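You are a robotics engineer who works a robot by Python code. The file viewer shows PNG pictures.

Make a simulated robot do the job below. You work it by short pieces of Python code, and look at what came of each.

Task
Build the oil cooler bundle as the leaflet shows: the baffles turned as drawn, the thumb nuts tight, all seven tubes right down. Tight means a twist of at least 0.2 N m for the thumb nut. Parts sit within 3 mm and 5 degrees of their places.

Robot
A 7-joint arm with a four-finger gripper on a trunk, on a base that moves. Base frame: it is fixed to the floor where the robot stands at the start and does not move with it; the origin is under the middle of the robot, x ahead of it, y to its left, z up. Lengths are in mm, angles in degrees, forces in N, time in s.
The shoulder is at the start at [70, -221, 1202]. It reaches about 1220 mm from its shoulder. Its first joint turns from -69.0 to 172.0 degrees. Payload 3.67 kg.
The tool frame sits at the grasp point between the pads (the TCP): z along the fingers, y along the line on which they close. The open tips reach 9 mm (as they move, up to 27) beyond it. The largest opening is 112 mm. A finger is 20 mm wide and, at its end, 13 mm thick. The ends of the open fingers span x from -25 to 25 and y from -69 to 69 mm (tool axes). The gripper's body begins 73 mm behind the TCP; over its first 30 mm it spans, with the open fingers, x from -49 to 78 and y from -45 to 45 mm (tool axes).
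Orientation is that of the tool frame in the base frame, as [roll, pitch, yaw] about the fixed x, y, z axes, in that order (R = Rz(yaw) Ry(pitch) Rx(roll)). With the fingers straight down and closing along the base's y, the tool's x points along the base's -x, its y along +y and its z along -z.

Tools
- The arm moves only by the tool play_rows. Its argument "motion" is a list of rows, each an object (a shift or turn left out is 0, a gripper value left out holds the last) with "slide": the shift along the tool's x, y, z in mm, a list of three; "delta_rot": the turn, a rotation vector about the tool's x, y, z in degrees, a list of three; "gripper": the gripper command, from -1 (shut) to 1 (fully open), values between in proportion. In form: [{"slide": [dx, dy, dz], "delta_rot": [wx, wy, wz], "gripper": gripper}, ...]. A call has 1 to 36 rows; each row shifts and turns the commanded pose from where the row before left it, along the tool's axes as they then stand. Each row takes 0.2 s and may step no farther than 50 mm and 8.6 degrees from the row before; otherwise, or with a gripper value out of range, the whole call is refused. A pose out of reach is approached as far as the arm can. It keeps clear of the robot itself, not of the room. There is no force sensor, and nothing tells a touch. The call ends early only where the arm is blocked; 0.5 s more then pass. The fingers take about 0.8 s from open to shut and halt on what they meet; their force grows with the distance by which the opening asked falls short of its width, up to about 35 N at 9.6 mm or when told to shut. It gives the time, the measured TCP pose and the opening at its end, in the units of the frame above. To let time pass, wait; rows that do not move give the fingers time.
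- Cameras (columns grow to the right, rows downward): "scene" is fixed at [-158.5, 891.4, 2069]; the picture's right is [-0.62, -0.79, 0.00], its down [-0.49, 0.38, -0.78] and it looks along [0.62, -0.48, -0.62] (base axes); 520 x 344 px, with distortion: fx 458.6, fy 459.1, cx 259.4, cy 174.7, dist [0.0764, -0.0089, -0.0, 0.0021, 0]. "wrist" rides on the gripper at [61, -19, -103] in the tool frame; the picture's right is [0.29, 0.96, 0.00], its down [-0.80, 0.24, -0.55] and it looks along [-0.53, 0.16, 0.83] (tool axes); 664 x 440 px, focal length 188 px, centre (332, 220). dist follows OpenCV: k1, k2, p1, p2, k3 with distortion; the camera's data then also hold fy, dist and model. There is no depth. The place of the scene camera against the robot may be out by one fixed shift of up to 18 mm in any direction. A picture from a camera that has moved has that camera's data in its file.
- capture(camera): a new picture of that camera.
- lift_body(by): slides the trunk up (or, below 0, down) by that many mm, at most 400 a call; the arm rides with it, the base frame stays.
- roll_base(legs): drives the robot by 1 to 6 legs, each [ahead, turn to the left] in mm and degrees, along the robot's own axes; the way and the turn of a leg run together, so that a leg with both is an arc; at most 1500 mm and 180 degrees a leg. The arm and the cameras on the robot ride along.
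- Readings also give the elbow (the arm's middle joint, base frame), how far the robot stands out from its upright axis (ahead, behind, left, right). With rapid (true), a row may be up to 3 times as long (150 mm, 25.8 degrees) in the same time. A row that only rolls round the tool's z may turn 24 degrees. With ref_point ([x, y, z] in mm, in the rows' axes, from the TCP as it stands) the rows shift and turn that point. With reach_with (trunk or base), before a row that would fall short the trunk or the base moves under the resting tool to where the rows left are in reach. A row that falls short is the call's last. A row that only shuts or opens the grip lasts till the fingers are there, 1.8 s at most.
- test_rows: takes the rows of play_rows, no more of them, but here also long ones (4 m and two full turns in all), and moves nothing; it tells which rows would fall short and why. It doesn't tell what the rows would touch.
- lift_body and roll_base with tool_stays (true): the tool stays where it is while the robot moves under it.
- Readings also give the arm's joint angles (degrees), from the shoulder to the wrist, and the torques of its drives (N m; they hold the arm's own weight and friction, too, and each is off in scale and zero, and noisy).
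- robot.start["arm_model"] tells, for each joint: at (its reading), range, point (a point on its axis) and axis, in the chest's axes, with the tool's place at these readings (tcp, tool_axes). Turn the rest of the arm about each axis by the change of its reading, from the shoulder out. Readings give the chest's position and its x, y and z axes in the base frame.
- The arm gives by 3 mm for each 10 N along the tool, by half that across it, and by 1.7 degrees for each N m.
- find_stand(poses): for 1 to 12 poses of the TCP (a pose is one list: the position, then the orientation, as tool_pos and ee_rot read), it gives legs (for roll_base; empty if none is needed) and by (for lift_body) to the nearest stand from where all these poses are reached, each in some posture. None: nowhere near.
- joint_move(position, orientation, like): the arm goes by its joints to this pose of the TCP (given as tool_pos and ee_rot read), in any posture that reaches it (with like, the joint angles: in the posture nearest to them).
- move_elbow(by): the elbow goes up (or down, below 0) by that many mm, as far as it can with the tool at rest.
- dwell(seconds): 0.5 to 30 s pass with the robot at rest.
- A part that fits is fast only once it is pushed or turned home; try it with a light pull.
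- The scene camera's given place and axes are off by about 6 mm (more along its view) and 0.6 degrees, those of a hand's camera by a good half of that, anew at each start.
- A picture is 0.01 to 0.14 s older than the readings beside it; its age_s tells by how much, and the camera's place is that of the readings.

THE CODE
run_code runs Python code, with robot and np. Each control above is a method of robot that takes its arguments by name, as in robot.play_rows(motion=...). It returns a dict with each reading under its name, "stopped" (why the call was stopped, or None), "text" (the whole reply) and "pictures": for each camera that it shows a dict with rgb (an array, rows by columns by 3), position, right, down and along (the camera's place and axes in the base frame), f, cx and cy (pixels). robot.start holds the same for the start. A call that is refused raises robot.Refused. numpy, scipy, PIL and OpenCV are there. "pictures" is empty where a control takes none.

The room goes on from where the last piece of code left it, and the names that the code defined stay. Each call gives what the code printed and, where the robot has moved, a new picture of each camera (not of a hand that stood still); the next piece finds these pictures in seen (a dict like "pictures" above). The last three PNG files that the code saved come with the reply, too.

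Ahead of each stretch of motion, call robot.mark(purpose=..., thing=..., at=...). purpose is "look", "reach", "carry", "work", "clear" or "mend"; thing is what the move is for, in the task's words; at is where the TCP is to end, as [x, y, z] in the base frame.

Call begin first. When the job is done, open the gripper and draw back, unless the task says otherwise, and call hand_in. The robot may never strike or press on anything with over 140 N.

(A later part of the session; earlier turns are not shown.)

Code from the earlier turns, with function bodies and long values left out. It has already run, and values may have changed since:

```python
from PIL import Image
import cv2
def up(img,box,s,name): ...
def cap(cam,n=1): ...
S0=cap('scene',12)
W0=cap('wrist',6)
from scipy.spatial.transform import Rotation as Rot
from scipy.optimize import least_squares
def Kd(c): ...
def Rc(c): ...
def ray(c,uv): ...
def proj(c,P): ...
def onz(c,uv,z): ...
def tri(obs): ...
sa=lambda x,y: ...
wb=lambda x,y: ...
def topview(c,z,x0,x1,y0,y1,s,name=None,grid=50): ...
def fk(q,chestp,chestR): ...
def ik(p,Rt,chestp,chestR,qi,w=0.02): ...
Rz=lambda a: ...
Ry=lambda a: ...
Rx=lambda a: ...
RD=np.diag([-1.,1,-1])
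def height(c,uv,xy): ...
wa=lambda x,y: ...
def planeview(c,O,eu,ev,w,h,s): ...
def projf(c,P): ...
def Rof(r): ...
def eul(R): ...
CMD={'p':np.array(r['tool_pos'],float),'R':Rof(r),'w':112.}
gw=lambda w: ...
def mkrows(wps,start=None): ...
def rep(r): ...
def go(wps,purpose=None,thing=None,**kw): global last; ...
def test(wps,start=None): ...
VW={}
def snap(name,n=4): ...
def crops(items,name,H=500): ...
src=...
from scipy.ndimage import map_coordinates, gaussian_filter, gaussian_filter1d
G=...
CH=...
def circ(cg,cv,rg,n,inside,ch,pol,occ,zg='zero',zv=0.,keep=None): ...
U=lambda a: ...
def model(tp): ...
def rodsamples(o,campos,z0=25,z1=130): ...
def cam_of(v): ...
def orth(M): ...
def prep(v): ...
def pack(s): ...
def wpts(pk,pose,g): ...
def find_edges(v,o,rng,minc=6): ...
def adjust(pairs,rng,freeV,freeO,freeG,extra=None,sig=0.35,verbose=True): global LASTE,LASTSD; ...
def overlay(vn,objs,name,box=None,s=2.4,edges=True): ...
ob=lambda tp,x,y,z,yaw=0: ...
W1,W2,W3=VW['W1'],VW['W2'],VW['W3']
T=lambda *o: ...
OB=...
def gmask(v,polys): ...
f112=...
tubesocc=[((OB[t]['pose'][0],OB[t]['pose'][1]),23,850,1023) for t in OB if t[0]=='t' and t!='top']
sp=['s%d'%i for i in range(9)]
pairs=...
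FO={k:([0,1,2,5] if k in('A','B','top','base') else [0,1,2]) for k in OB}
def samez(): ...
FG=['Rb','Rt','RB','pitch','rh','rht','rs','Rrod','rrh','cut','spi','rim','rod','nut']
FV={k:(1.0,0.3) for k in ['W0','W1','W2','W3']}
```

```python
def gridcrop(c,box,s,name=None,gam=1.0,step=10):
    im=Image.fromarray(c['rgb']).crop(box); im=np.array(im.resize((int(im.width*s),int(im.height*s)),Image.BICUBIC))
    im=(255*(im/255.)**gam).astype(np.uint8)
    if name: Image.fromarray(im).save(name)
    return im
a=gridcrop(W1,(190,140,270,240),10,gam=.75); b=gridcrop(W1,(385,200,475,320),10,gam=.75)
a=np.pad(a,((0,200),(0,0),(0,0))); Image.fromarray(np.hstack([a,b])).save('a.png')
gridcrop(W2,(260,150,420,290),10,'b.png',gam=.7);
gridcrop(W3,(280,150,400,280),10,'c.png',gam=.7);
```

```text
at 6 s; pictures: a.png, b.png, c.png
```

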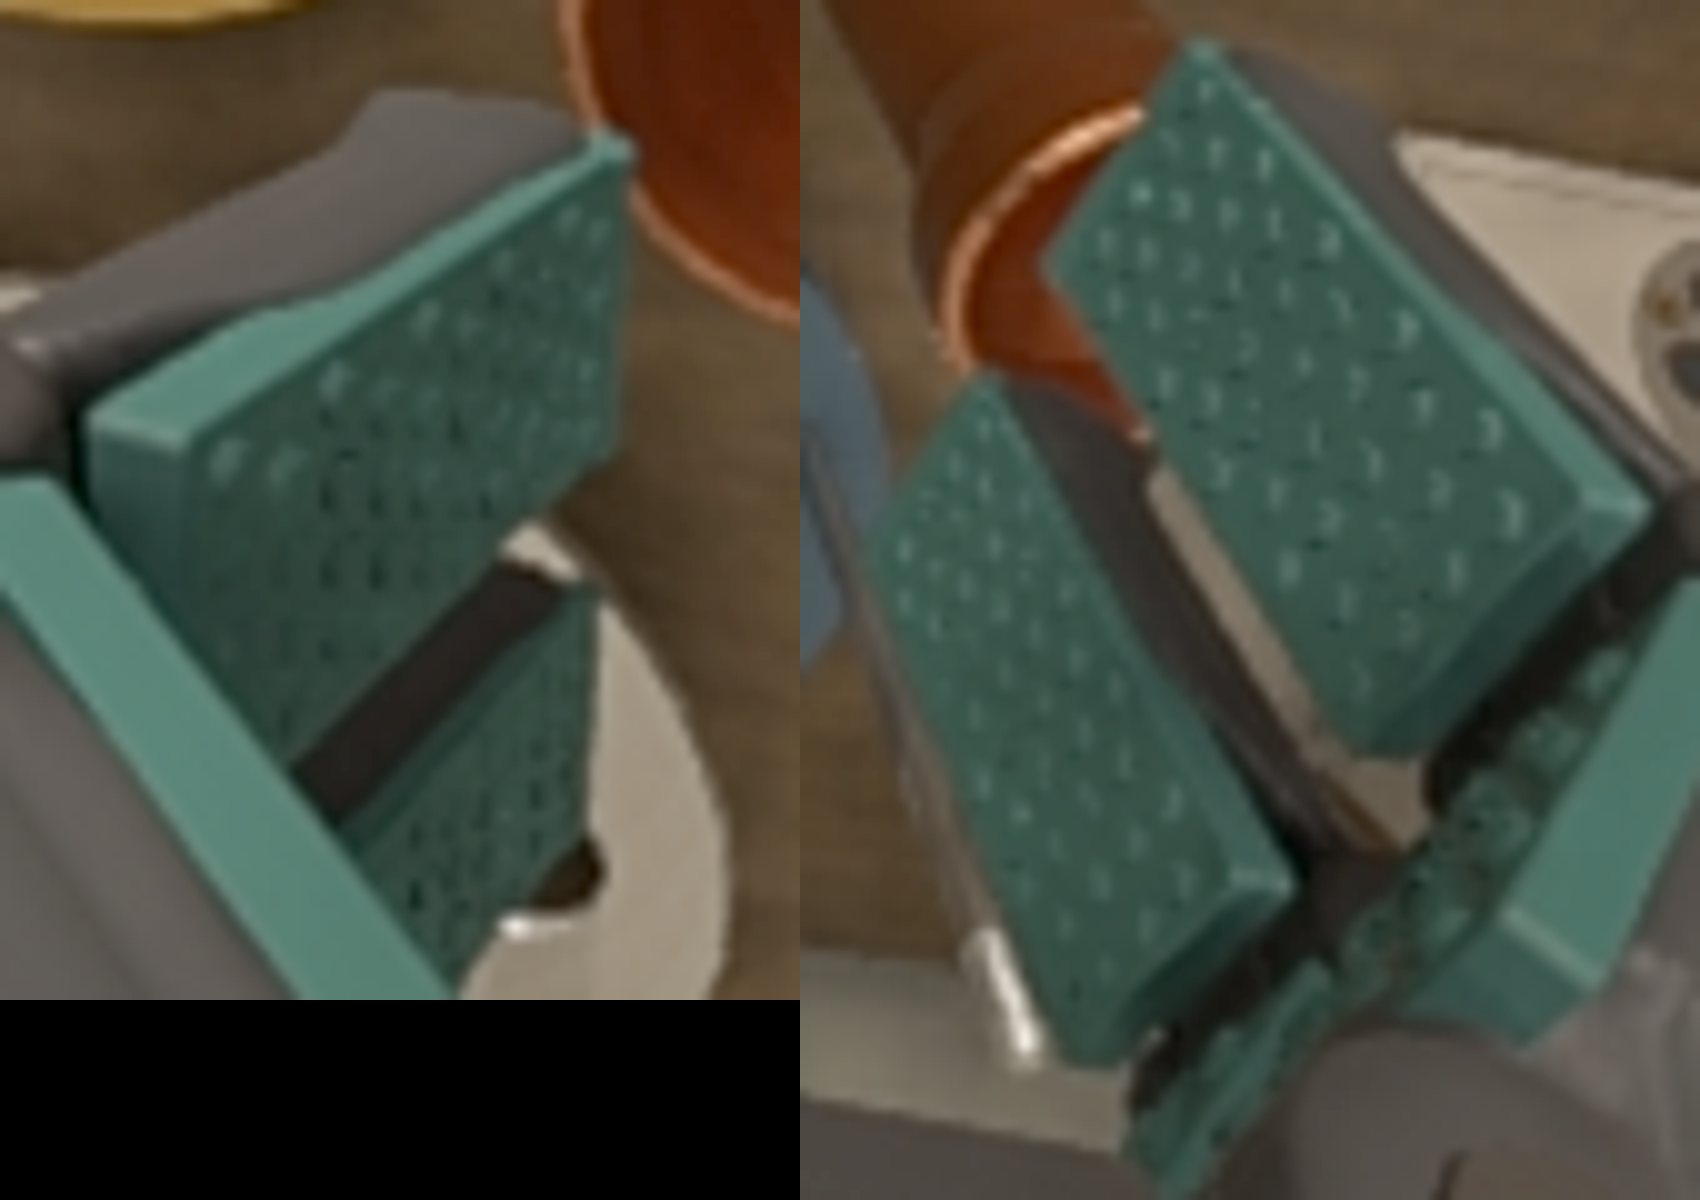

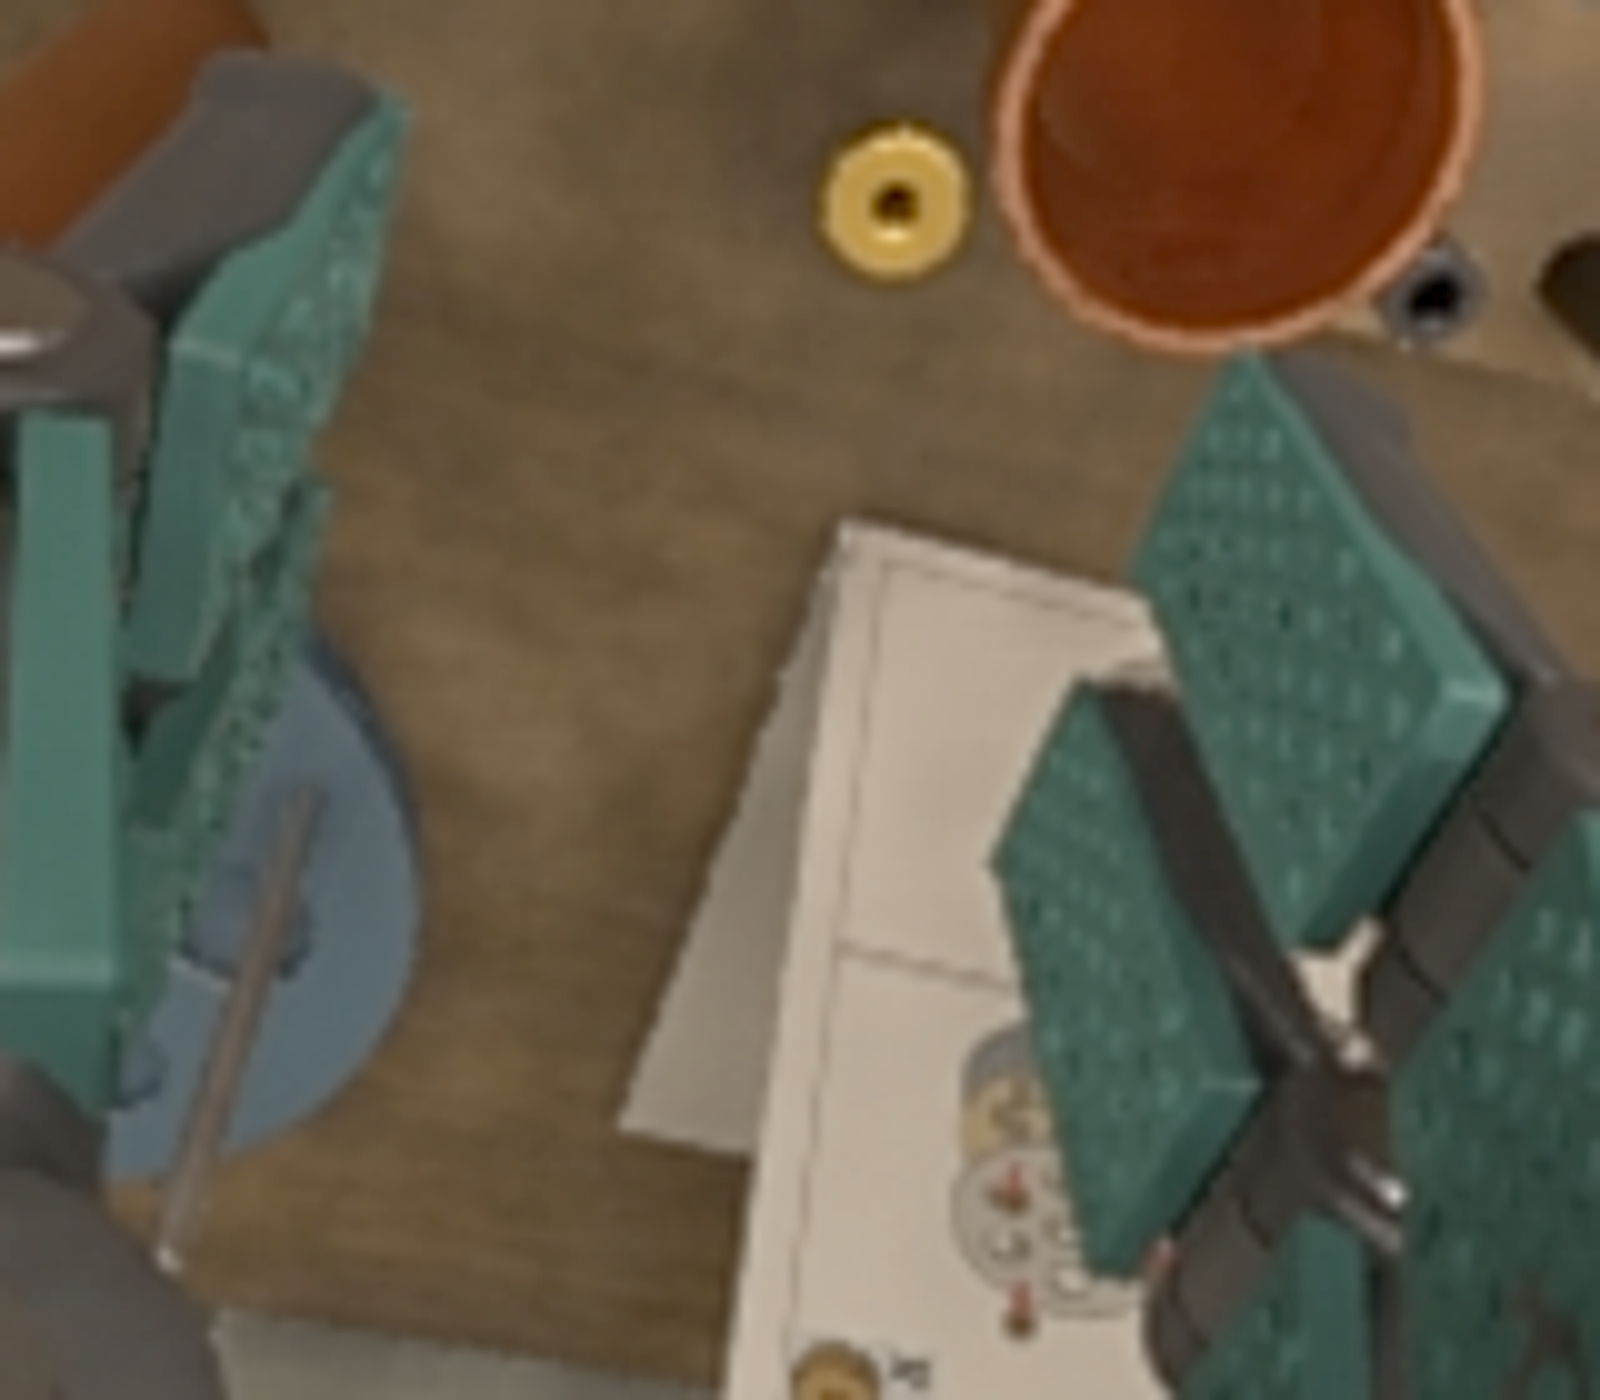

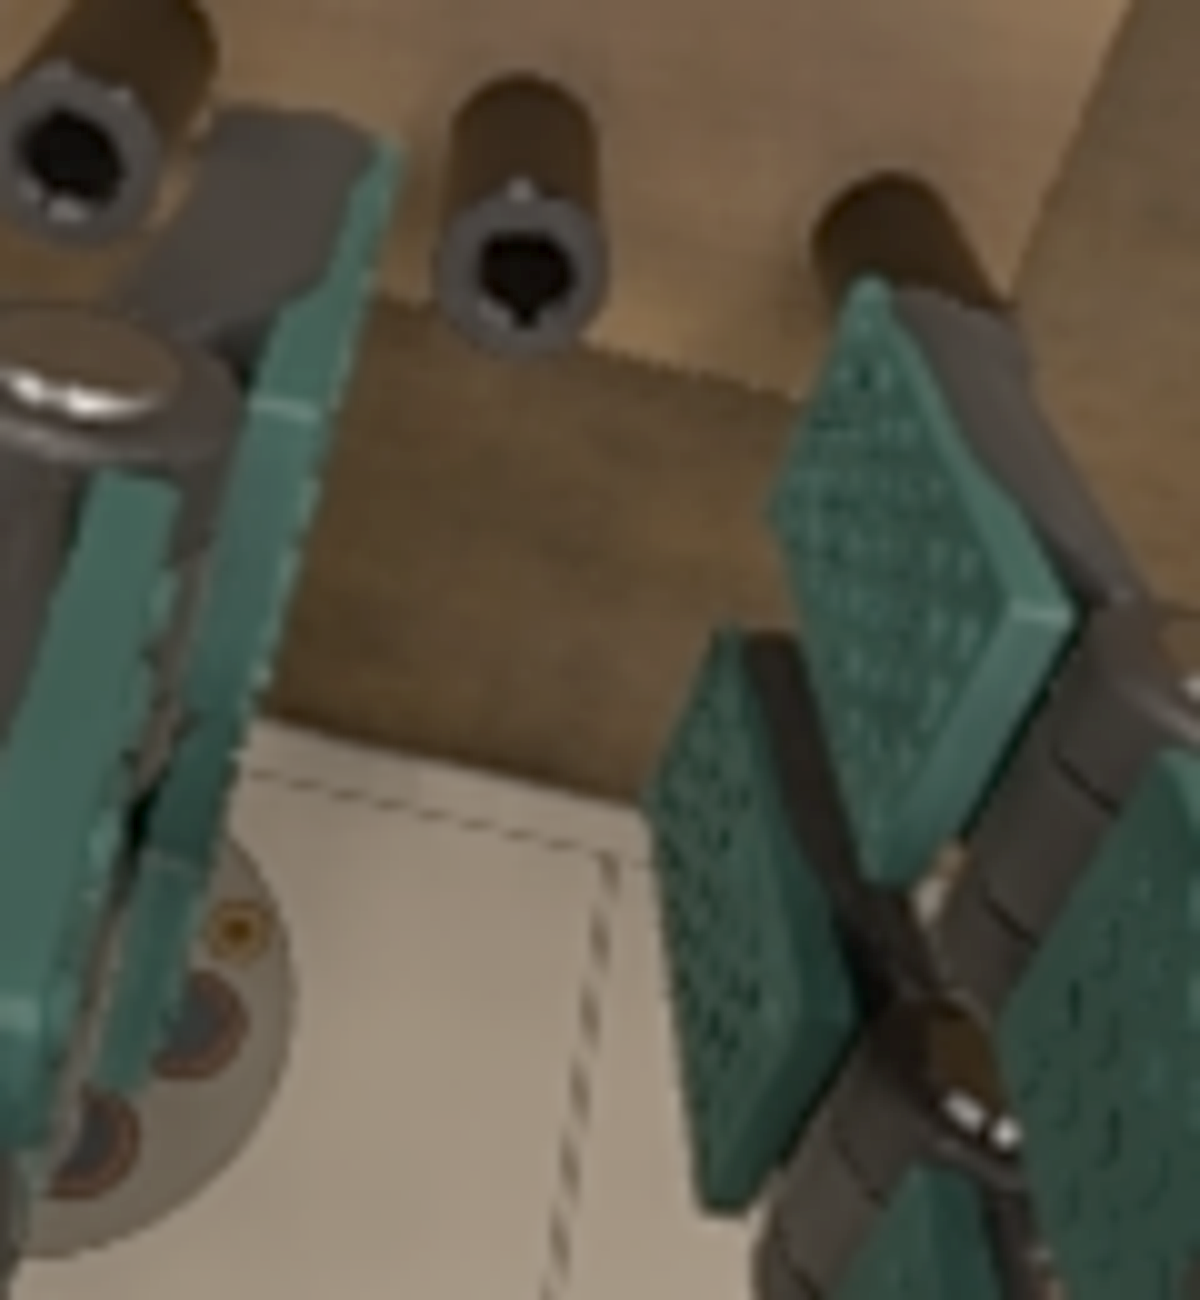

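```python
# (side, xindex 0..3 from near to far, tip/back, u, v)
L1=lambda x,y:(190+x/10-.5,140+y/10-.5); R1=lambda x,y:(385+(x-800)/10-.5,200+y/10-.5)
C2=lambda x,y:(260+x/10-.5,150+y/10-.5); C3=lambda x,y:(280+x/10-.5,150+y/10-.5)
obsP={112:[(-1,0,1,L1(637,145)),(-1,1,1,L1(617,452)),(-1,2,1,L1(601,585)),(-1,3,1,L1(587,835)),(-1,0,0,L1(188,442)),
 (1,0,1,R1(1187,35)),(1,1,1,R1(1038,265)),(1,2,1,R1(978,368)),(1,3,1,R1(862,548)),(1,0,0,R1(1587,497)),(1,1,0,R1(1350,755)),(1,2,0,R1(1235,877)),(1,3,0,R1(1068,1068))],
 60:[(-1,0,1,C2(412,100)),(-1,0,0,C2(243,355)),(-1,2,1,C2(332,487)),(1,0,1,C2(1235,345)),(1,1,1,C2(1127,578)),(1,2,1,C2(1076,680)),(1,3,1,C2(990,860)),(1,0,0,C2(1450,690)),(1,1,0,C2(1292,955)),(1,2,0,C2(1205,1083)),(1,3,0,C2(1093,1280))],
 34:[(-1,0,1,C3(408,145)),(-1,0,0,C3(322,412)),(-1,2,0,C3(205,862)),(-1,3,0,C3(138,1100)),(1,0,1,C3(857,275)),(1,1,1,C3(765,515)),(1,2,1,C3(718,622)),(1,3,1,C3(642,805)),(1,0,0,C3(1012,607)),(1,1,0,C3(868,885)),(1,2,0,C3(800,1018)),(1,3,0,C3(702,1215))]}
Rn=orth(np.mean([VW[k]['tR'].T@VW[k]['R0'] for k in ['W0','W1','W2','W3']],0)); pn=np.mean([VW[k]['tR'].T@(VW[k]['p0']-VW[k]['tp']) for k in ['W0','W1','W2','W3']],0)
Rba=orth(np.mean([VW[k]['tR'].T@Rc(cam_of(VW[k])) for k in ['W0','W1','W2','W3']],0))
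print(pn,Rn.T.round(4).tolist(),np.degrees(Rot.from_matrix(Rba@Rn.T).as_rotvec()))
def toolcam(p,R): return dict(position=p,right=R[:,0],down=R[:,1],along=R[:,2],f=188.,cx=332.,cy=220.)
def fpad(x,show=False):
    p=x[:3]; R=Rot.from_rotvec(np.radians(x[3:6])).as_matrix()@Rba; xo,xi,Lp,dw=x[6:10]; zt={112:9.,60:x[10],34:x[11]}
    c=toolcam(p,R); r=[]
    for w,ob_ in obsP.items():
        for sd,xi_,tip,uv in ob_:
            P=[[xo,xi,-xi,-xo][xi_],sd*(w+dw)/2,zt[w]-(0 if tip else Lp)]
            r+=list((projf(c,P)[0]-uv)/.4)
    return np.r_[r,x[3:6]/.15,dw/.7]
s=least_squares(fpad,np.r_[61,-19,-103,0,0,0,25,5,36,0,22,26]); print(s.x,np.sqrt(np.mean(s.fun**2)),np.sqrt(np.diag(np.linalg.inv(s.jac.T@s.jac))))
```

```text
[  61.25  -17.86 -102.11] [[0.2878, 0.9577, -0.0001], [-0.797, 0.2395, -0.5544], [-0.5309, 0.1597, 0.8322]] [0.16 0.05 0.08]
[  64.94  -20.2  -105.68   -0.      0.62    0.05   24.89    5.2    46.71    2.69   24.76   27.51] 1.9326605342341923 [0.25 0.22 0.36 0.08 0.1  0.07 0.1  0.08 0.22 0.22 0.19 0.21]
at 6 s; pictures: none, as the robot has not moved
```

```python
def fpad(x,show=False):
    p=x[:3]; R=Rot.from_rotvec(np.radians(x[3:6])).as_matrix()@Rba; xo,xi,Lp=x[6:9]; zt={112:9.,60:x[9],34:x[10]}; dw=dict(zip(obsP,x[11:14])); toe=dict(zip(obsP,x[14:17]))
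    c=toolcam(p,R); r=[]
    for w,ob_ in obsP.items():
        for sd,xi_,tip,uv in ob_:
            P=[[xo,xi,-xi,-xo][xi_],sd*(w+dw[w]+(0 if tip else toe[w]))/2,zt[w]-(0 if tip else Lp)]
            e=projf(c,P)[0]-uv; r+=list(e/.4)
            if show: print(w,sd,xi_,tip,e)
    return np.r_[r,x[3:6]/.15,x[11:14]/2,(xo-25)/.2]
s=least_squares(fpad,np.r_[61,-19,-103,0,0,0,25,5,46,24,27,0,0,0,0,0,0]); print(s.x,np.sqrt(np.mean(s.fun**2)),np.sqrt(np.diag(np.linalg.inv(s.jac.T@s.jac)))); fpad(s.x,True);
```

```text
[  65.87  -20.19 -103.92    0.03    0.01   -0.02   24.92    5.22   45.01   24.7    27.02    1.17    1.02   -0.01    2.66    3.23    3.61] 0.9170417960005677 [0.51 0.26 0.89 0.09 0.11 0.07 0.18 0.09 0.4  0.23 0.23 0.86 0.52 0.39 0.35 0.35 0.34]
112 -1 0 1 [-0.24  0.27]
112 -1 1 1 [-0.21 -0.22]
112 -1 2 1 [0.49 0.45]
112 -1 3 1 [ 0.37 -1.25]
112 -1 0 0 [-0.14  0.1 ]
112 1 0 1 [0.16 0.39]
112 1 1 1 [0.47 0.03]
112 1 2 1 [-0.39  0.38]
112 1 3 1 [-0.42  0.41]
112 1 0 0 [ 0.2  -0.31]
112 1 1 0 [-0.22  0.18]
112 1 2 0 [ 0.42 -0.19]
112 1 3 0 [-0.58 -0.  ]
60 -1 0 1 [-0.12  0.07]
60 -1 0 0 [0.02 0.52]
60 -1 2 1 [ 0.04 -0.33]
60 1 0 1 [ 0.08 -0.05]
60 1 1 1 [ 0.04 -0.73]
60 1 2 1 [ 0.  -0.2]
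60 1 3 1 [-0.15  0.08]
60 1 0 0 [ 0.38 -0.33]
60 1 1 0 [-0.4   0.21]
60 1 2 0 [ 0.74 -0.25]
60 1 3 0 [-0.54  0.39]
34 -1 0 1 [-0.22  0.25]
34 -1 0 0 [-0.15  0.17]
34 -1 2 0 [-0.3  0.7]
34 -1 3 0 [0.35 0.11]
34 1 0 1 [0.15 0.67]
34 1 1 1 [-0.25 -0.23]
34 1 2 1 [-0.09  0.02]
34 1 3 1 [-0.24  0.38]
34 1 0 0 [ 0.17 -0.52]
34 1 1 0 [ 0.25 -0.43]
34 1 2 0 [ 0.52 -1.01]
34 1 3 0 [-0.45  0.26]
at 6 s; pictures: none, as the robot has not moved
```

```python
HEp=s.x[:3].copy(); HER=Rot.from_rotvec(np.radians(s.x[3:6])).as_matrix()@Rba
NOMp=np.array([61.2,-18.7,-102.7]); NOMR=Rn.copy()
def rebase(v,keep=False):
    Rt=orth(v['tR']+orth(Rc(v))@NOMR.T); pt=.5*(v['tp']+np.array(v['position'])-Rt@NOMp)
    v['rp'],v['rR']=pt,Rt
    v['p0']=pt+Rt@HEp; v['R0']=Rt@HER
    if not keep: v['d']=np.zeros(6)
def toolof(v):
    c=cam_of(v); R=Rc(c)@HER.T; return c['position']-R@HEp,R
sh=Rz(3)@RD@(HEp-pn); print(sh)
for k in ['W0','W1','W2','W3']:
    c=cam_of(VW[k]); rebase(VW[k]); VW[k]['d']=np.r_[c['position']+sh-VW[k]['p0'],np.degrees(Rot.from_matrix(Rc(c)@VW[k]['R0'].T).as_rotvec())]
for k in OB: OB[k]['pose'][:3]+=sh
FV={k:(0.7,0.15) for k in ['W0','W1','W2','W3']}
for rng in (1.5,1.2): adjust(pairs,rng,FV,FO,FG,samez,verbose=False)
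print({k:round(float(v),2) for k,v in G.items()})
for k in OB: print(k,OB[k]['pose'])
rv=lambda R:np.degrees(Rot.from_matrix(R).as_rotvec())
for k in FV:
    p,R=toolof(VW[k]); print(k,VW[k]['d'],'tool',p,eul(R),'-cmd',(p-VW[k]['cmdp'],rv(R@VW[k]['cmdR'].T)) if 'cmdp' in VW[k] else '')
# bench height and other sizes
c1,c2,c3=[cam_of(VW[k]) for k in('W1','W2','W3')]
print('leafR',tri([(c1,wa(1068,512)),(c2,wa(827,486)),(c3,wa(553,491))]),'leafL',tri([(c1,wa(1458,584)),(c2,wa(1217,588)),(c3,wa(1170,637))]))
print('bench corner',tri([(cam_of(W0),wb(1440,330)),(c2,wa(1581,249))]))
def rodxy(a): o=OB['base']['pose']; return o[:2]+G['Rrod']*U(o[5]+a)[:2]
for a,c,uv in [(120,c3,(36,889)),(0,c3,(32,976)),(240,c2,(408,652))]: print(rodxy(a),height(c,wa(*uv),rodxy(a)))
for c,uv in [(c3,(113,824)),]: print('thread start',height(c,wa(*uv),rodxy(120)))
o=OB['s2']['pose']
for z in (852,854,856,858): print(z,projf(c3,[o[0]+8*.6,o[1]-8*.8,z])*2.4+1.2)
```

```text
[-4.5  -2.57  1.81]
{'zero': 0.0, 'one': 1.0, 'Rb': 102.51, 'Rt': 104.46, 'RB': 104.65, 'pitch': 62.02, 'rh': 18.92, 'rht': 19.01, 'rs': 19.9, 'Rrod': 86.21, 'rrh': 4.52, 'cut': 58.34, 'spi': 4.8, 'spo': 7.7, 'rim': 22.18, 'rod': 3.33, 'nut': 13.18, 'nuti': 4.0, 'tb': 16.0}
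A [794.4  373.88 887.34   0.     0.     6.95]
B [ 887.39 -401.71  887.34    0.      0.      6.69]
top [1136.63 -372.77  888.83    0.      0.      6.73]
base [1156.56  -70.9   865.69    0.      0.      7.55]
nut1 [931.86  64.49 862.69   0.     0.     0.  ]
tA [ 866.51   58.82 1023.86    0.      0.      0.  ]
tB [ 834.19  -20.64 1023.86    0.      0.      0.  ]
tC [ 840.77 -149.43 1023.86    0.      0.      0.  ]
tE [ 921.15 -236.43 1023.86    0.      0.      0.  ]
tF [1295.66 -356.96 1023.86    0.      0.      0.  ]
tD [ 960.65  -67.79 1023.86    0.      0.      0.  ]
s0 [782.5  135.75 898.63   0.     0.     0.  ]
s1 [777.29 180.87 898.63   0.     0.     0.  ]
s2 [772.18 225.48 898.63   0.     0.     0.  ]
s3 [842.32 143.03 898.63   0.     0.     0.  ]
s4 [836.42 187.41 898.63   0.     0.     0.  ]
s5 [831.29 232.02 898.63   0.     0.     0.  ]
s6 [901.76 149.92 898.63   0.     0.     0.  ]
s7 [896.66 194.96 898.63   0.     0.     0.  ]
s8 [891.33 239.05 898.63   0.     0.     0.  ]
W0 [-0.09 -0.09 -0.1   0.05  0.05 -0.01] tool [ 630.22 -178.83 1091.18] [ 179.93   -0.1  -179.99] -cmd 
W1 [-0.13  0.3  -0.88 -0.02 -0.09  0.03] tool [ 936.16 -177.53 1091.49] [ 179.98   -0.06 -179.81] -cmd (array([-0.24,  0.77, -1.31]), array([ 0.02, -0.14, -0.01]))
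W2 [ 0.35 -0.41  0.78 -0.03  0.03 -0.  ] tool [ 897.72   18.66 1103.84] [-179.94    0.18 -175.08] -cmd (array([-2.28, -1.34, -1.16]), array([-0.04, -0.18, -0.08]))
W3 [-0.13  0.2   0.2   0.04 -0.01 -0.04] tool [896.62 195.8  975.14] [ 179.88    0.28 -175.14] -cmd (array([-1.38,  2.8 ,  0.14]), array([ 0.14, -0.27, -0.14]))
leafR (array([998.85,  85.92, 856.9 ]), [1.2, 1.8, 1.3]) leafL (array([959.54, 499.97, 857.13]), [0.5, 0.9, 0.4])
bench corner (array([650.18, 488.35, 845.42]), [0.5, 0.5])
[1104.02   -2.55] [1103.2    -3.83 1019.64]
[1242.02  -59.57] [1241.44  -60.61 1019.7 ]
[1123.64 -150.57] [1123.45 -150.95 1019.95]
thread start [1103.46   -3.43  999.25]
852 [[975.16 119.69]]
854 [[976.9  118.63]]
856 [[978.67 117.55]]
858 [[980.48 116.46]]
at 6 s; pictures: none, as the robot has not moved
```

```python
BODY=[(180,1056),(400,760),(470,710),(540,640),(640,630),(690,700),(1010,750),(1060,720),(1140,745),(1230,860),(1365,1056)]
TC=toolcam(HEp,HER)
def ztip(w): return float(np.interp(w,[0,34,60,112],[27,27,24.7,9]))
def automask(v,w=None):
    w=v['w'] if w is None else w
    m=np.zeros(v['rgb'].shape[:2],np.uint8); cv2.fillPoly(m,[np.round(np.array(BODY)/2.4).astype(np.int32)],1)
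    zt=ztip(w)
    for sd in(-1,1):
        for x0,x1 in((5,25),(-25,-5)):
            y=w/2
            boxes=[[(x,sd*yy,z) for x in(x0,x1) for yy,z in((y,zt),(y+13,zt),(y+1.5,zt-46),(y+17,zt-46))],
                   [(x,sd*yy,z) for x in(x0-1,x1+3) for yy,z in((y+3,zt-42),(y+21,zt-42),(y+21,zt-60),(y+1,zt-52),(17,-70),(44,-72))]]
            for b in boxes:
                h=cv2.convexHull(np.round(projf(TC,b)).astype(np.int32)); cv2.fillConvexPoly(m,h,1)
    v['mask']=cv2.dilate(m,np.ones((3,3),np.uint8))>0
def occl():
    return [((OB[t]['pose'][0],OB[t]['pose'][1]),23,850,1024) for t in OB if OB[t]['type']=='tube' and not OB[t].get('gone')]
def locate(name,objs,n=4,rngs=(3,1.8,1.2),sync=True,extra_occ=[]):
    v=snap(name,n); rebase(v); automask(v); v['occl']=occl()+extra_occ; v['objs']=objs
    for rg in rngs: out=adjust([(name,o) for o in objs],rg,{name:(.7,.15)},{},[],verbose=False)
    p,R=toolof(v)
    print(name,' '.join('%s:%d,%.2f'%((k[1],)+x) for k,x in out.items()))
    print('  tool',p,eul(R),'d',v['d'],'-cmd',p-CMD['p'],rv(R@CMD['R'].T),'sd',np.array([LASTSD[('v',name,i)] for i in range(6)]))
    if sync: CMD['p'],CMD['R']=p.copy(),R.copy()
    return v
CMD['p'],CMD['R']=toolof(W3)
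RS=Rz(6.7)@RD
o=OB['s7']['pose']
go([dict(p=[o[0],o[1],925],R=RS,v=30),dict(p=[o[0],o[1],907.5],v=12)],'reach','spacer')
v=locate('W4',['A','base','nut1','s3','s4','s5','s6','s8'])
overlay('W4',['A','base','nut1']+sp,'a.png');
```

```text
t 7.7 pos [897.6, 193.6, 906.3] rot [-179.7, -0.3, -173.2] w 33.4 | err [ 0.94 -1.36 -1.2 ] [-0.33  0.26  0.1 ] | stopped None
   q [133.1, -16.5, 36.4, 104.3, -30.9, -32.9, 56.7] tq [36.39, 9.97, 7.09, -13.46, 0.05, 0.1, -0.2] elbow [754.8, -51.6, 1514.8] chest [304.0, -0.2, 1201.1]
W4 A:112,0.24 base:151,0.23 nut1:13,0.19 s3:14,0.26 s4:13,0.30 s5:18,0.30
  tool [897.87 194.14 906.99] [-179.76   -0.27 -173.23] d [ 0.29  0.36  0.5   0.05 -0.   -0.03] -cmd [ 1.22 -0.82 -0.51] [-0.27  0.24  0.07] sd [0.12 0.13 0.12 0.04 0.04 0.02]
at 8 s; pictures: scene, wrist, a.png
```

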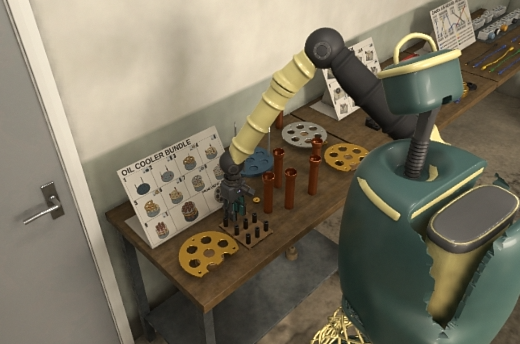

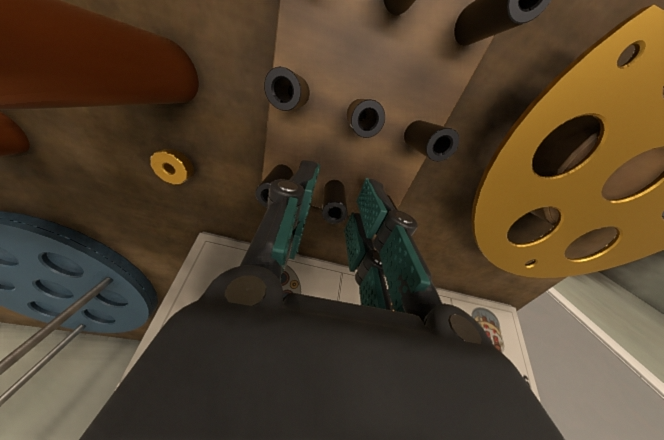

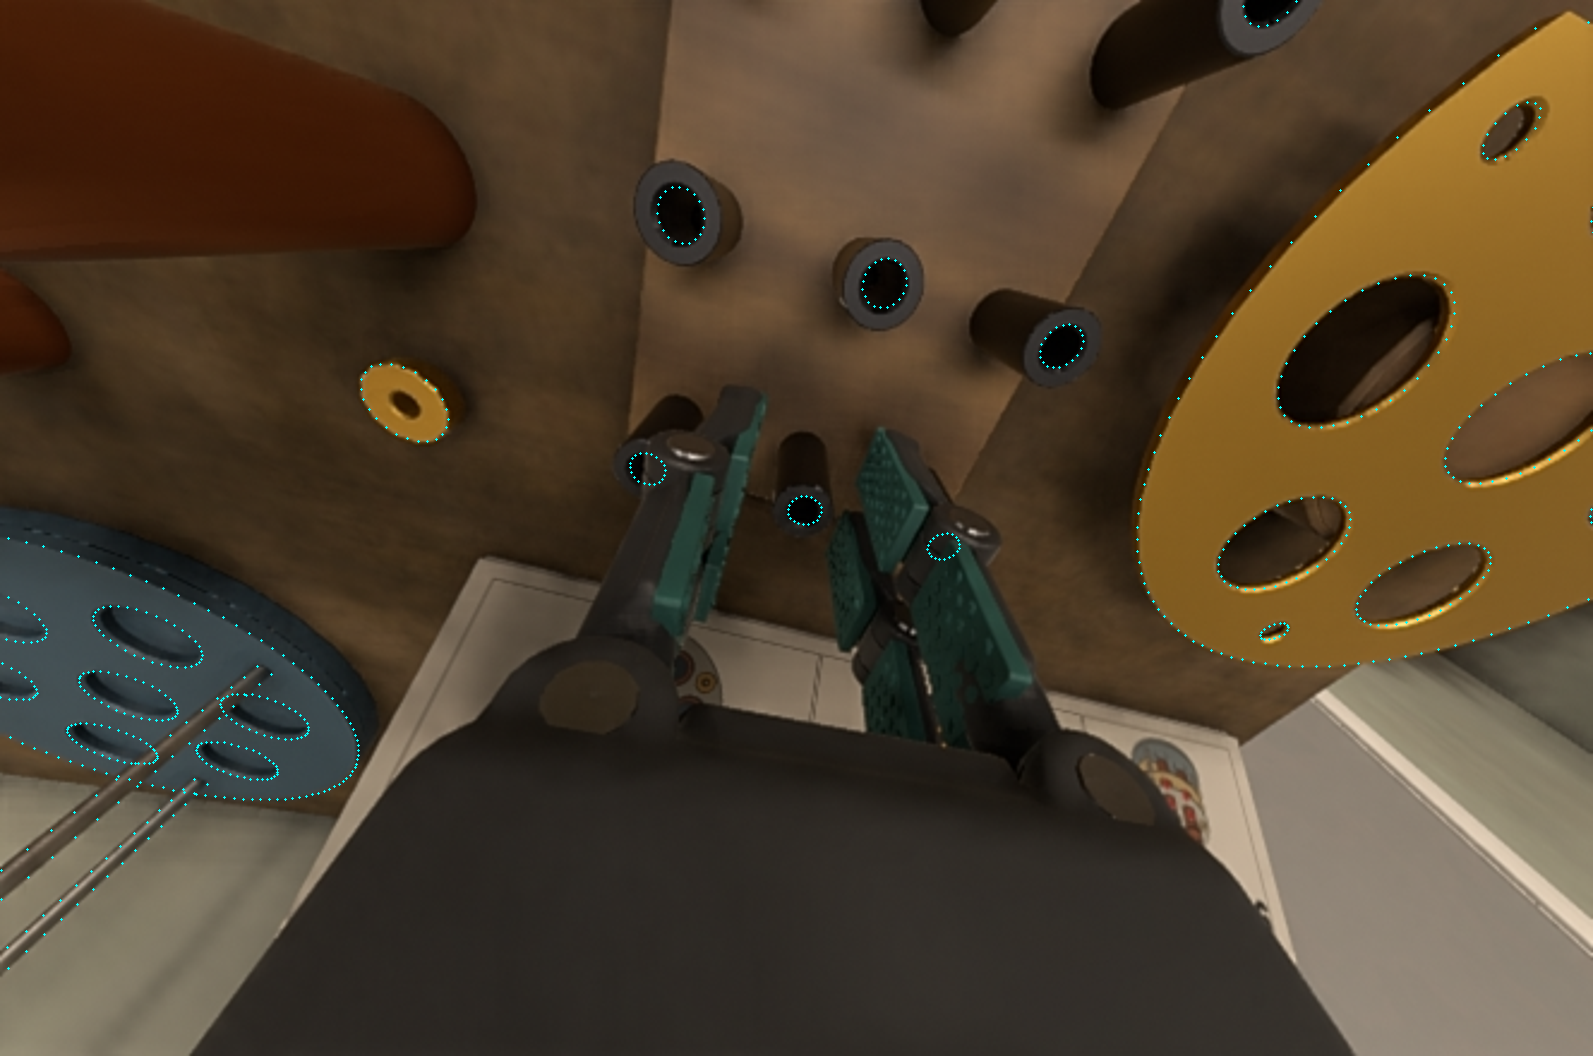

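```python
o=OB['s7']['pose']
go([dict(p=[o[0],o[1],907],R=RS,w=24),dict(w=17),dict(w=4,n=2),dict(n=1)],'reach','spacer')
v=locate('W5',['A','base','nut1','s3','s4','s5'],n=8)
gridcrop(v,(290,150,390,260),11,'a.png',gam=.55);
```

```text
t 8.9 pos [895.9, 195.3, 907.0] rot [179.9, 0.2, -173.2] w 14.3 | err [-0.76  0.34  0.  ] [ 0.12 -0.19  0.1 ] | stopped None
   q [133.3, -16.6, 36.4, 104.6, -31.0, -32.1, 57.0] tq [36.54, 9.31, 7.32, -13.37, 0.16, 0.0, -0.16] elbow [754.2, -48.4, 1519.0] chest [304.0, -0.1, 1201.1]
W5 A:120,0.25 base:146,0.24 nut1:13,0.19 s3:17,0.30 s4:17,0.42 s5:17,0.27
  tool [896.23 195.45 906.33] [ 179.87    0.13 -173.21] d [ 0.48  0.94 -0.68  0.06  0.07  0.03] -cmd [-0.42  0.5  -0.67] [ 0.15 -0.12  0.09] sd [0.12 0.13 0.11 0.04 0.04 0.02]
at 9 s; pictures: scene, wrist, a.png
```

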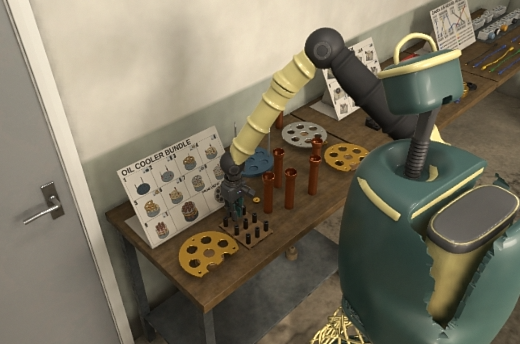

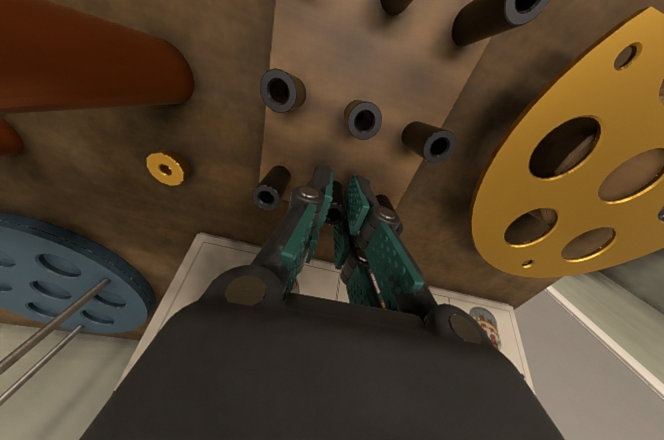

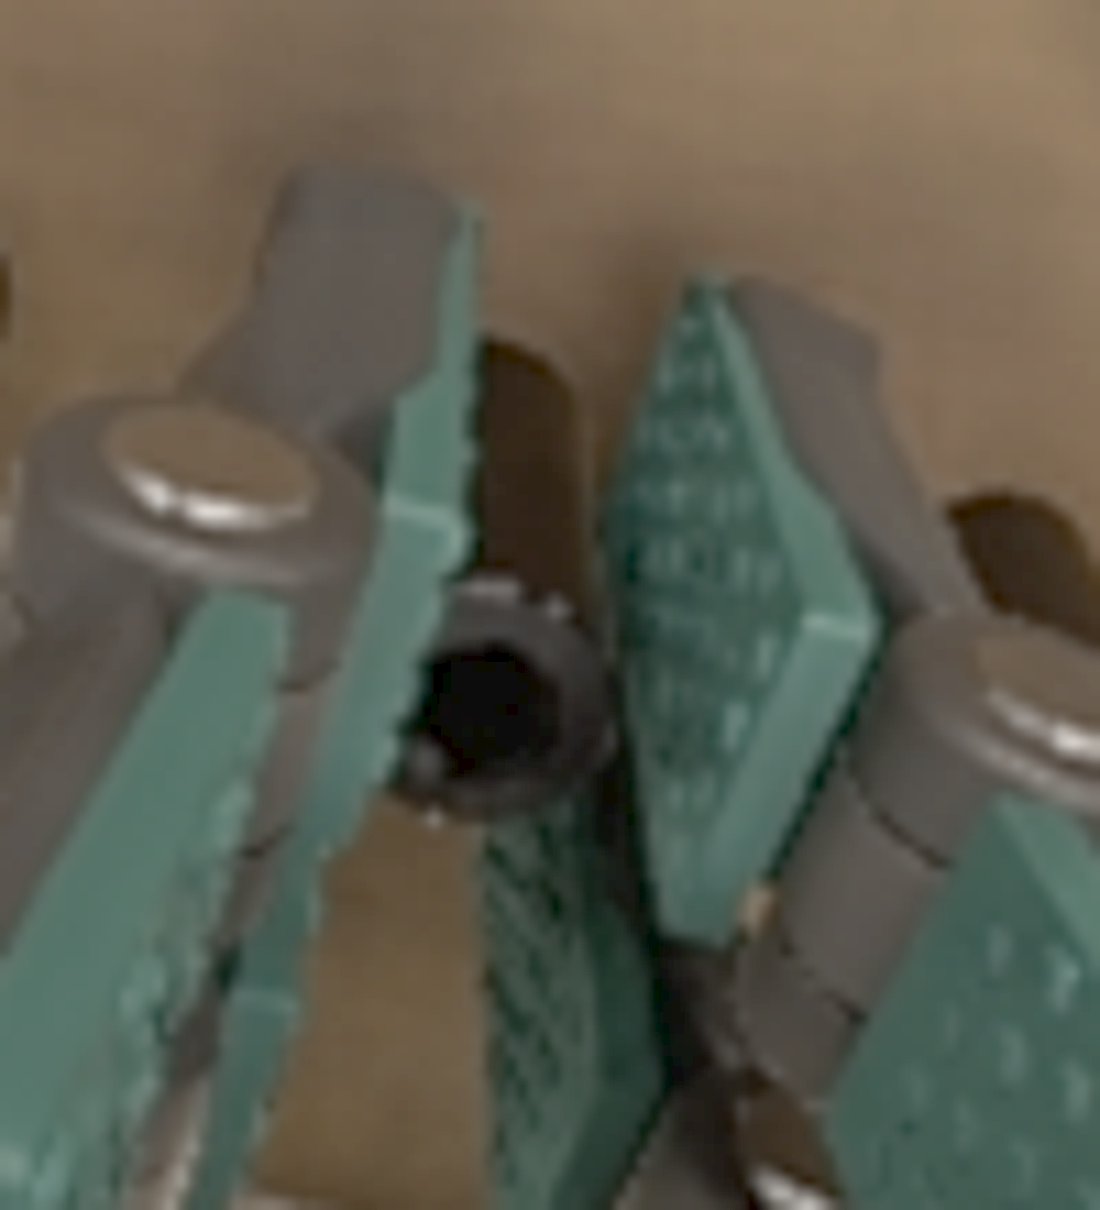

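```python
def drawc(im,c,box,s,ctr,r,col=(0,255,255),R=np.eye(3),n=40):
    a=np.linspace(0,2*np.pi,n,endpoint=False); P=np.array(ctr)+r*np.stack([np.cos(a),np.sin(a),0*a],1)@R.T
    for uv in projf(c,P):
        if abs(uv).max()<3000: cv2.circle(im,(int(round((uv[0]-box[0]+.5)*s-.5)),int(round((uv[1]-box[1]+.5)*s-.5))),1,col,-1)
v=VW['W5']; c=cam_of(v)
box=(395,110,465,175); im1=gridcrop(v,box,12,gam=.55); o=OB['s5']['pose']
drawc(im1,c,box,12,o[:3],8);drawc(im1,c,box,12,o[:3],4.5)
for L,col in((40,(255,0,0)),(42,(0,255,0)),(44,(0,255,255))): drawc(im1,c,box,12,o[:3]-[0,0,L],8,col)
box=(315,170,360,235); im2=gridcrop(v,box,12,gam=.5); p,R=toolof(v); zt=p[2]-o[2]
drawc(im2,TC,box,12,[0,0,zt],8);drawc(im2,TC,box,12,[0,0,zt],4.5);drawc(im2,TC,box,12,[0,0,zt+42],8,(0,255,0))
Image.fromarray(np.hstack([im1,im2])).save('a.png'); print(zt)
```

```text
7.703652231108208
at 9 s; pictures: a.png
```

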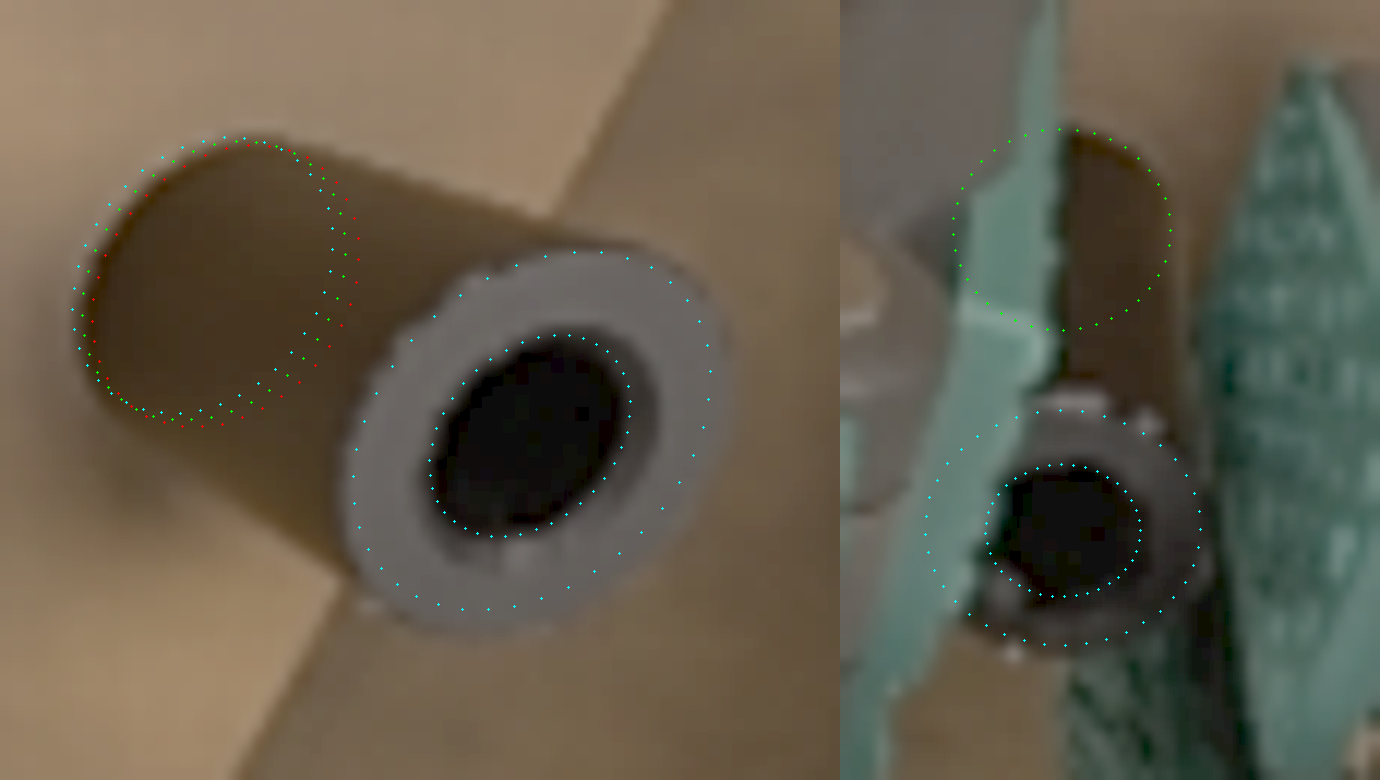

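```python
def flow(pts,R=None,w=None,vmax=46,v0=14,v1=10,acc=14,rspan=(0,1),wspan=(0,1),rad=60,start=None,rv=None,amax=8.0):
    """smooth path from the commanded pose through corner points; gives waypoints of one row each"""
    st=start or CMD
    P=[st['p'].copy()]+[np.array(p,float) for p in pts]; D=[P[0]]
    for i in range(1,len(P)-1):
        a,b,c=P[i-1],P[i],P[i+1]; la,lc=np.linalg.norm(b-a),np.linalg.norm(c-b); ra=min(rad,la*.5); rc=min(rad,lc*.5)
        p0=b+(a-b)*ra/la; p2=b+(c-b)*rc/lc
        D+=[(1-t)**2*p0+2*t*(1-t)*b+t*t*p2 for t in np.linspace(0,1,12)]
    D.append(P[-1]); D=np.array(D); S=np.r_[0,np.cumsum(np.linalg.norm(np.diff(D,axis=0),axis=1))]; L=S[-1]
    R0=st['R']; rvec=np.radians(rv) if rv is not None else (np.zeros(3) if R is None else Rot.from_matrix(R0.T@R).as_rotvec())
    ang=np.degrees(np.linalg.norm(rvec))
    def cap(s):
        m=vmax
        if ang>1e-6 and rspan[0]*L-vmax<=s<=rspan[1]*L+vmax: m=min(m,amax/ang*(rspan[1]-rspan[0])*L)
        return m
    for n in range(1,200):
        v=np.array([min(v0+acc*i,v1+acc*(n-1-i),vmax) for i in range(n)],float); s=0
        for i in range(n): v[i]=min(v[i],cap(s)); s+=v[i]
        if v.sum()>=L: break
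    ss=np.cumsum(v)*L/v.sum(); out=[]; w0=st['w']
    for s in ss:
        f=np.clip((s/L-rspan[0])/(rspan[1]-rspan[0]),0,1); g=np.clip((s/L-wspan[0])/(wspan[1]-wspan[0]),0,1)
        out.append(dict(p=[np.interp(s,S,D[:,k]) for k in range(3)],R=R0@Rot.from_rotvec(rvec*f).as_matrix(),w=w0 if w is None else w0+(w-w0)*g,v=49.5,a=8.5))
    return out
OB['s7']['gone']=True
r1=rodxy(120)
wp=flow([[896.2,195.4,975],[935,130,1055],[1065,25,1090],[r1[0],r1[1],1078]],R=RS,v0=8,rad=30)
test(wp)
go(wp,'carry','spacer')
v=locate('W6',['base','top','tD','tE','tF','B','nut1'],n=6)
overlay('W6',['base','top','tD','tE','tF','B'],'a.png');
```

```text
12 every row is in reach
t 11.8 pos [1105.3, -6.1, 1079.9] rot [179.9, 0.2, -173.2] w 14.3 | err [ 1.28 -3.55  1.9 ] [ 0.12 -0.19  0.1 ] | stopped None
   q [133.7, 6.6, 32.9, 88.7, -33.4, -56.6, 33.4] tq [44.07, 1.62, 11.93, -17.7, -0.14, 0.14, -0.18] elbow [772.2, -263.3, 1539.9] chest [305.3, 0.5, 1202.7]
W6 base:214,0.23 top:118,0.15 nut1:13,0.12
  tool [1105.94   -6.23 1079.22] [ 179.81    0.19 -173.23] d [ 0.57 -0.67 -0.4   0.07 -0.03 -0.  ] -cmd [ 1.92 -3.68  1.22] [ 0.21 -0.17  0.07] sd [0.39 0.32 0.3  0.05 0.07 0.03]
at 12 s; pictures: scene, wrist, a.png
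```

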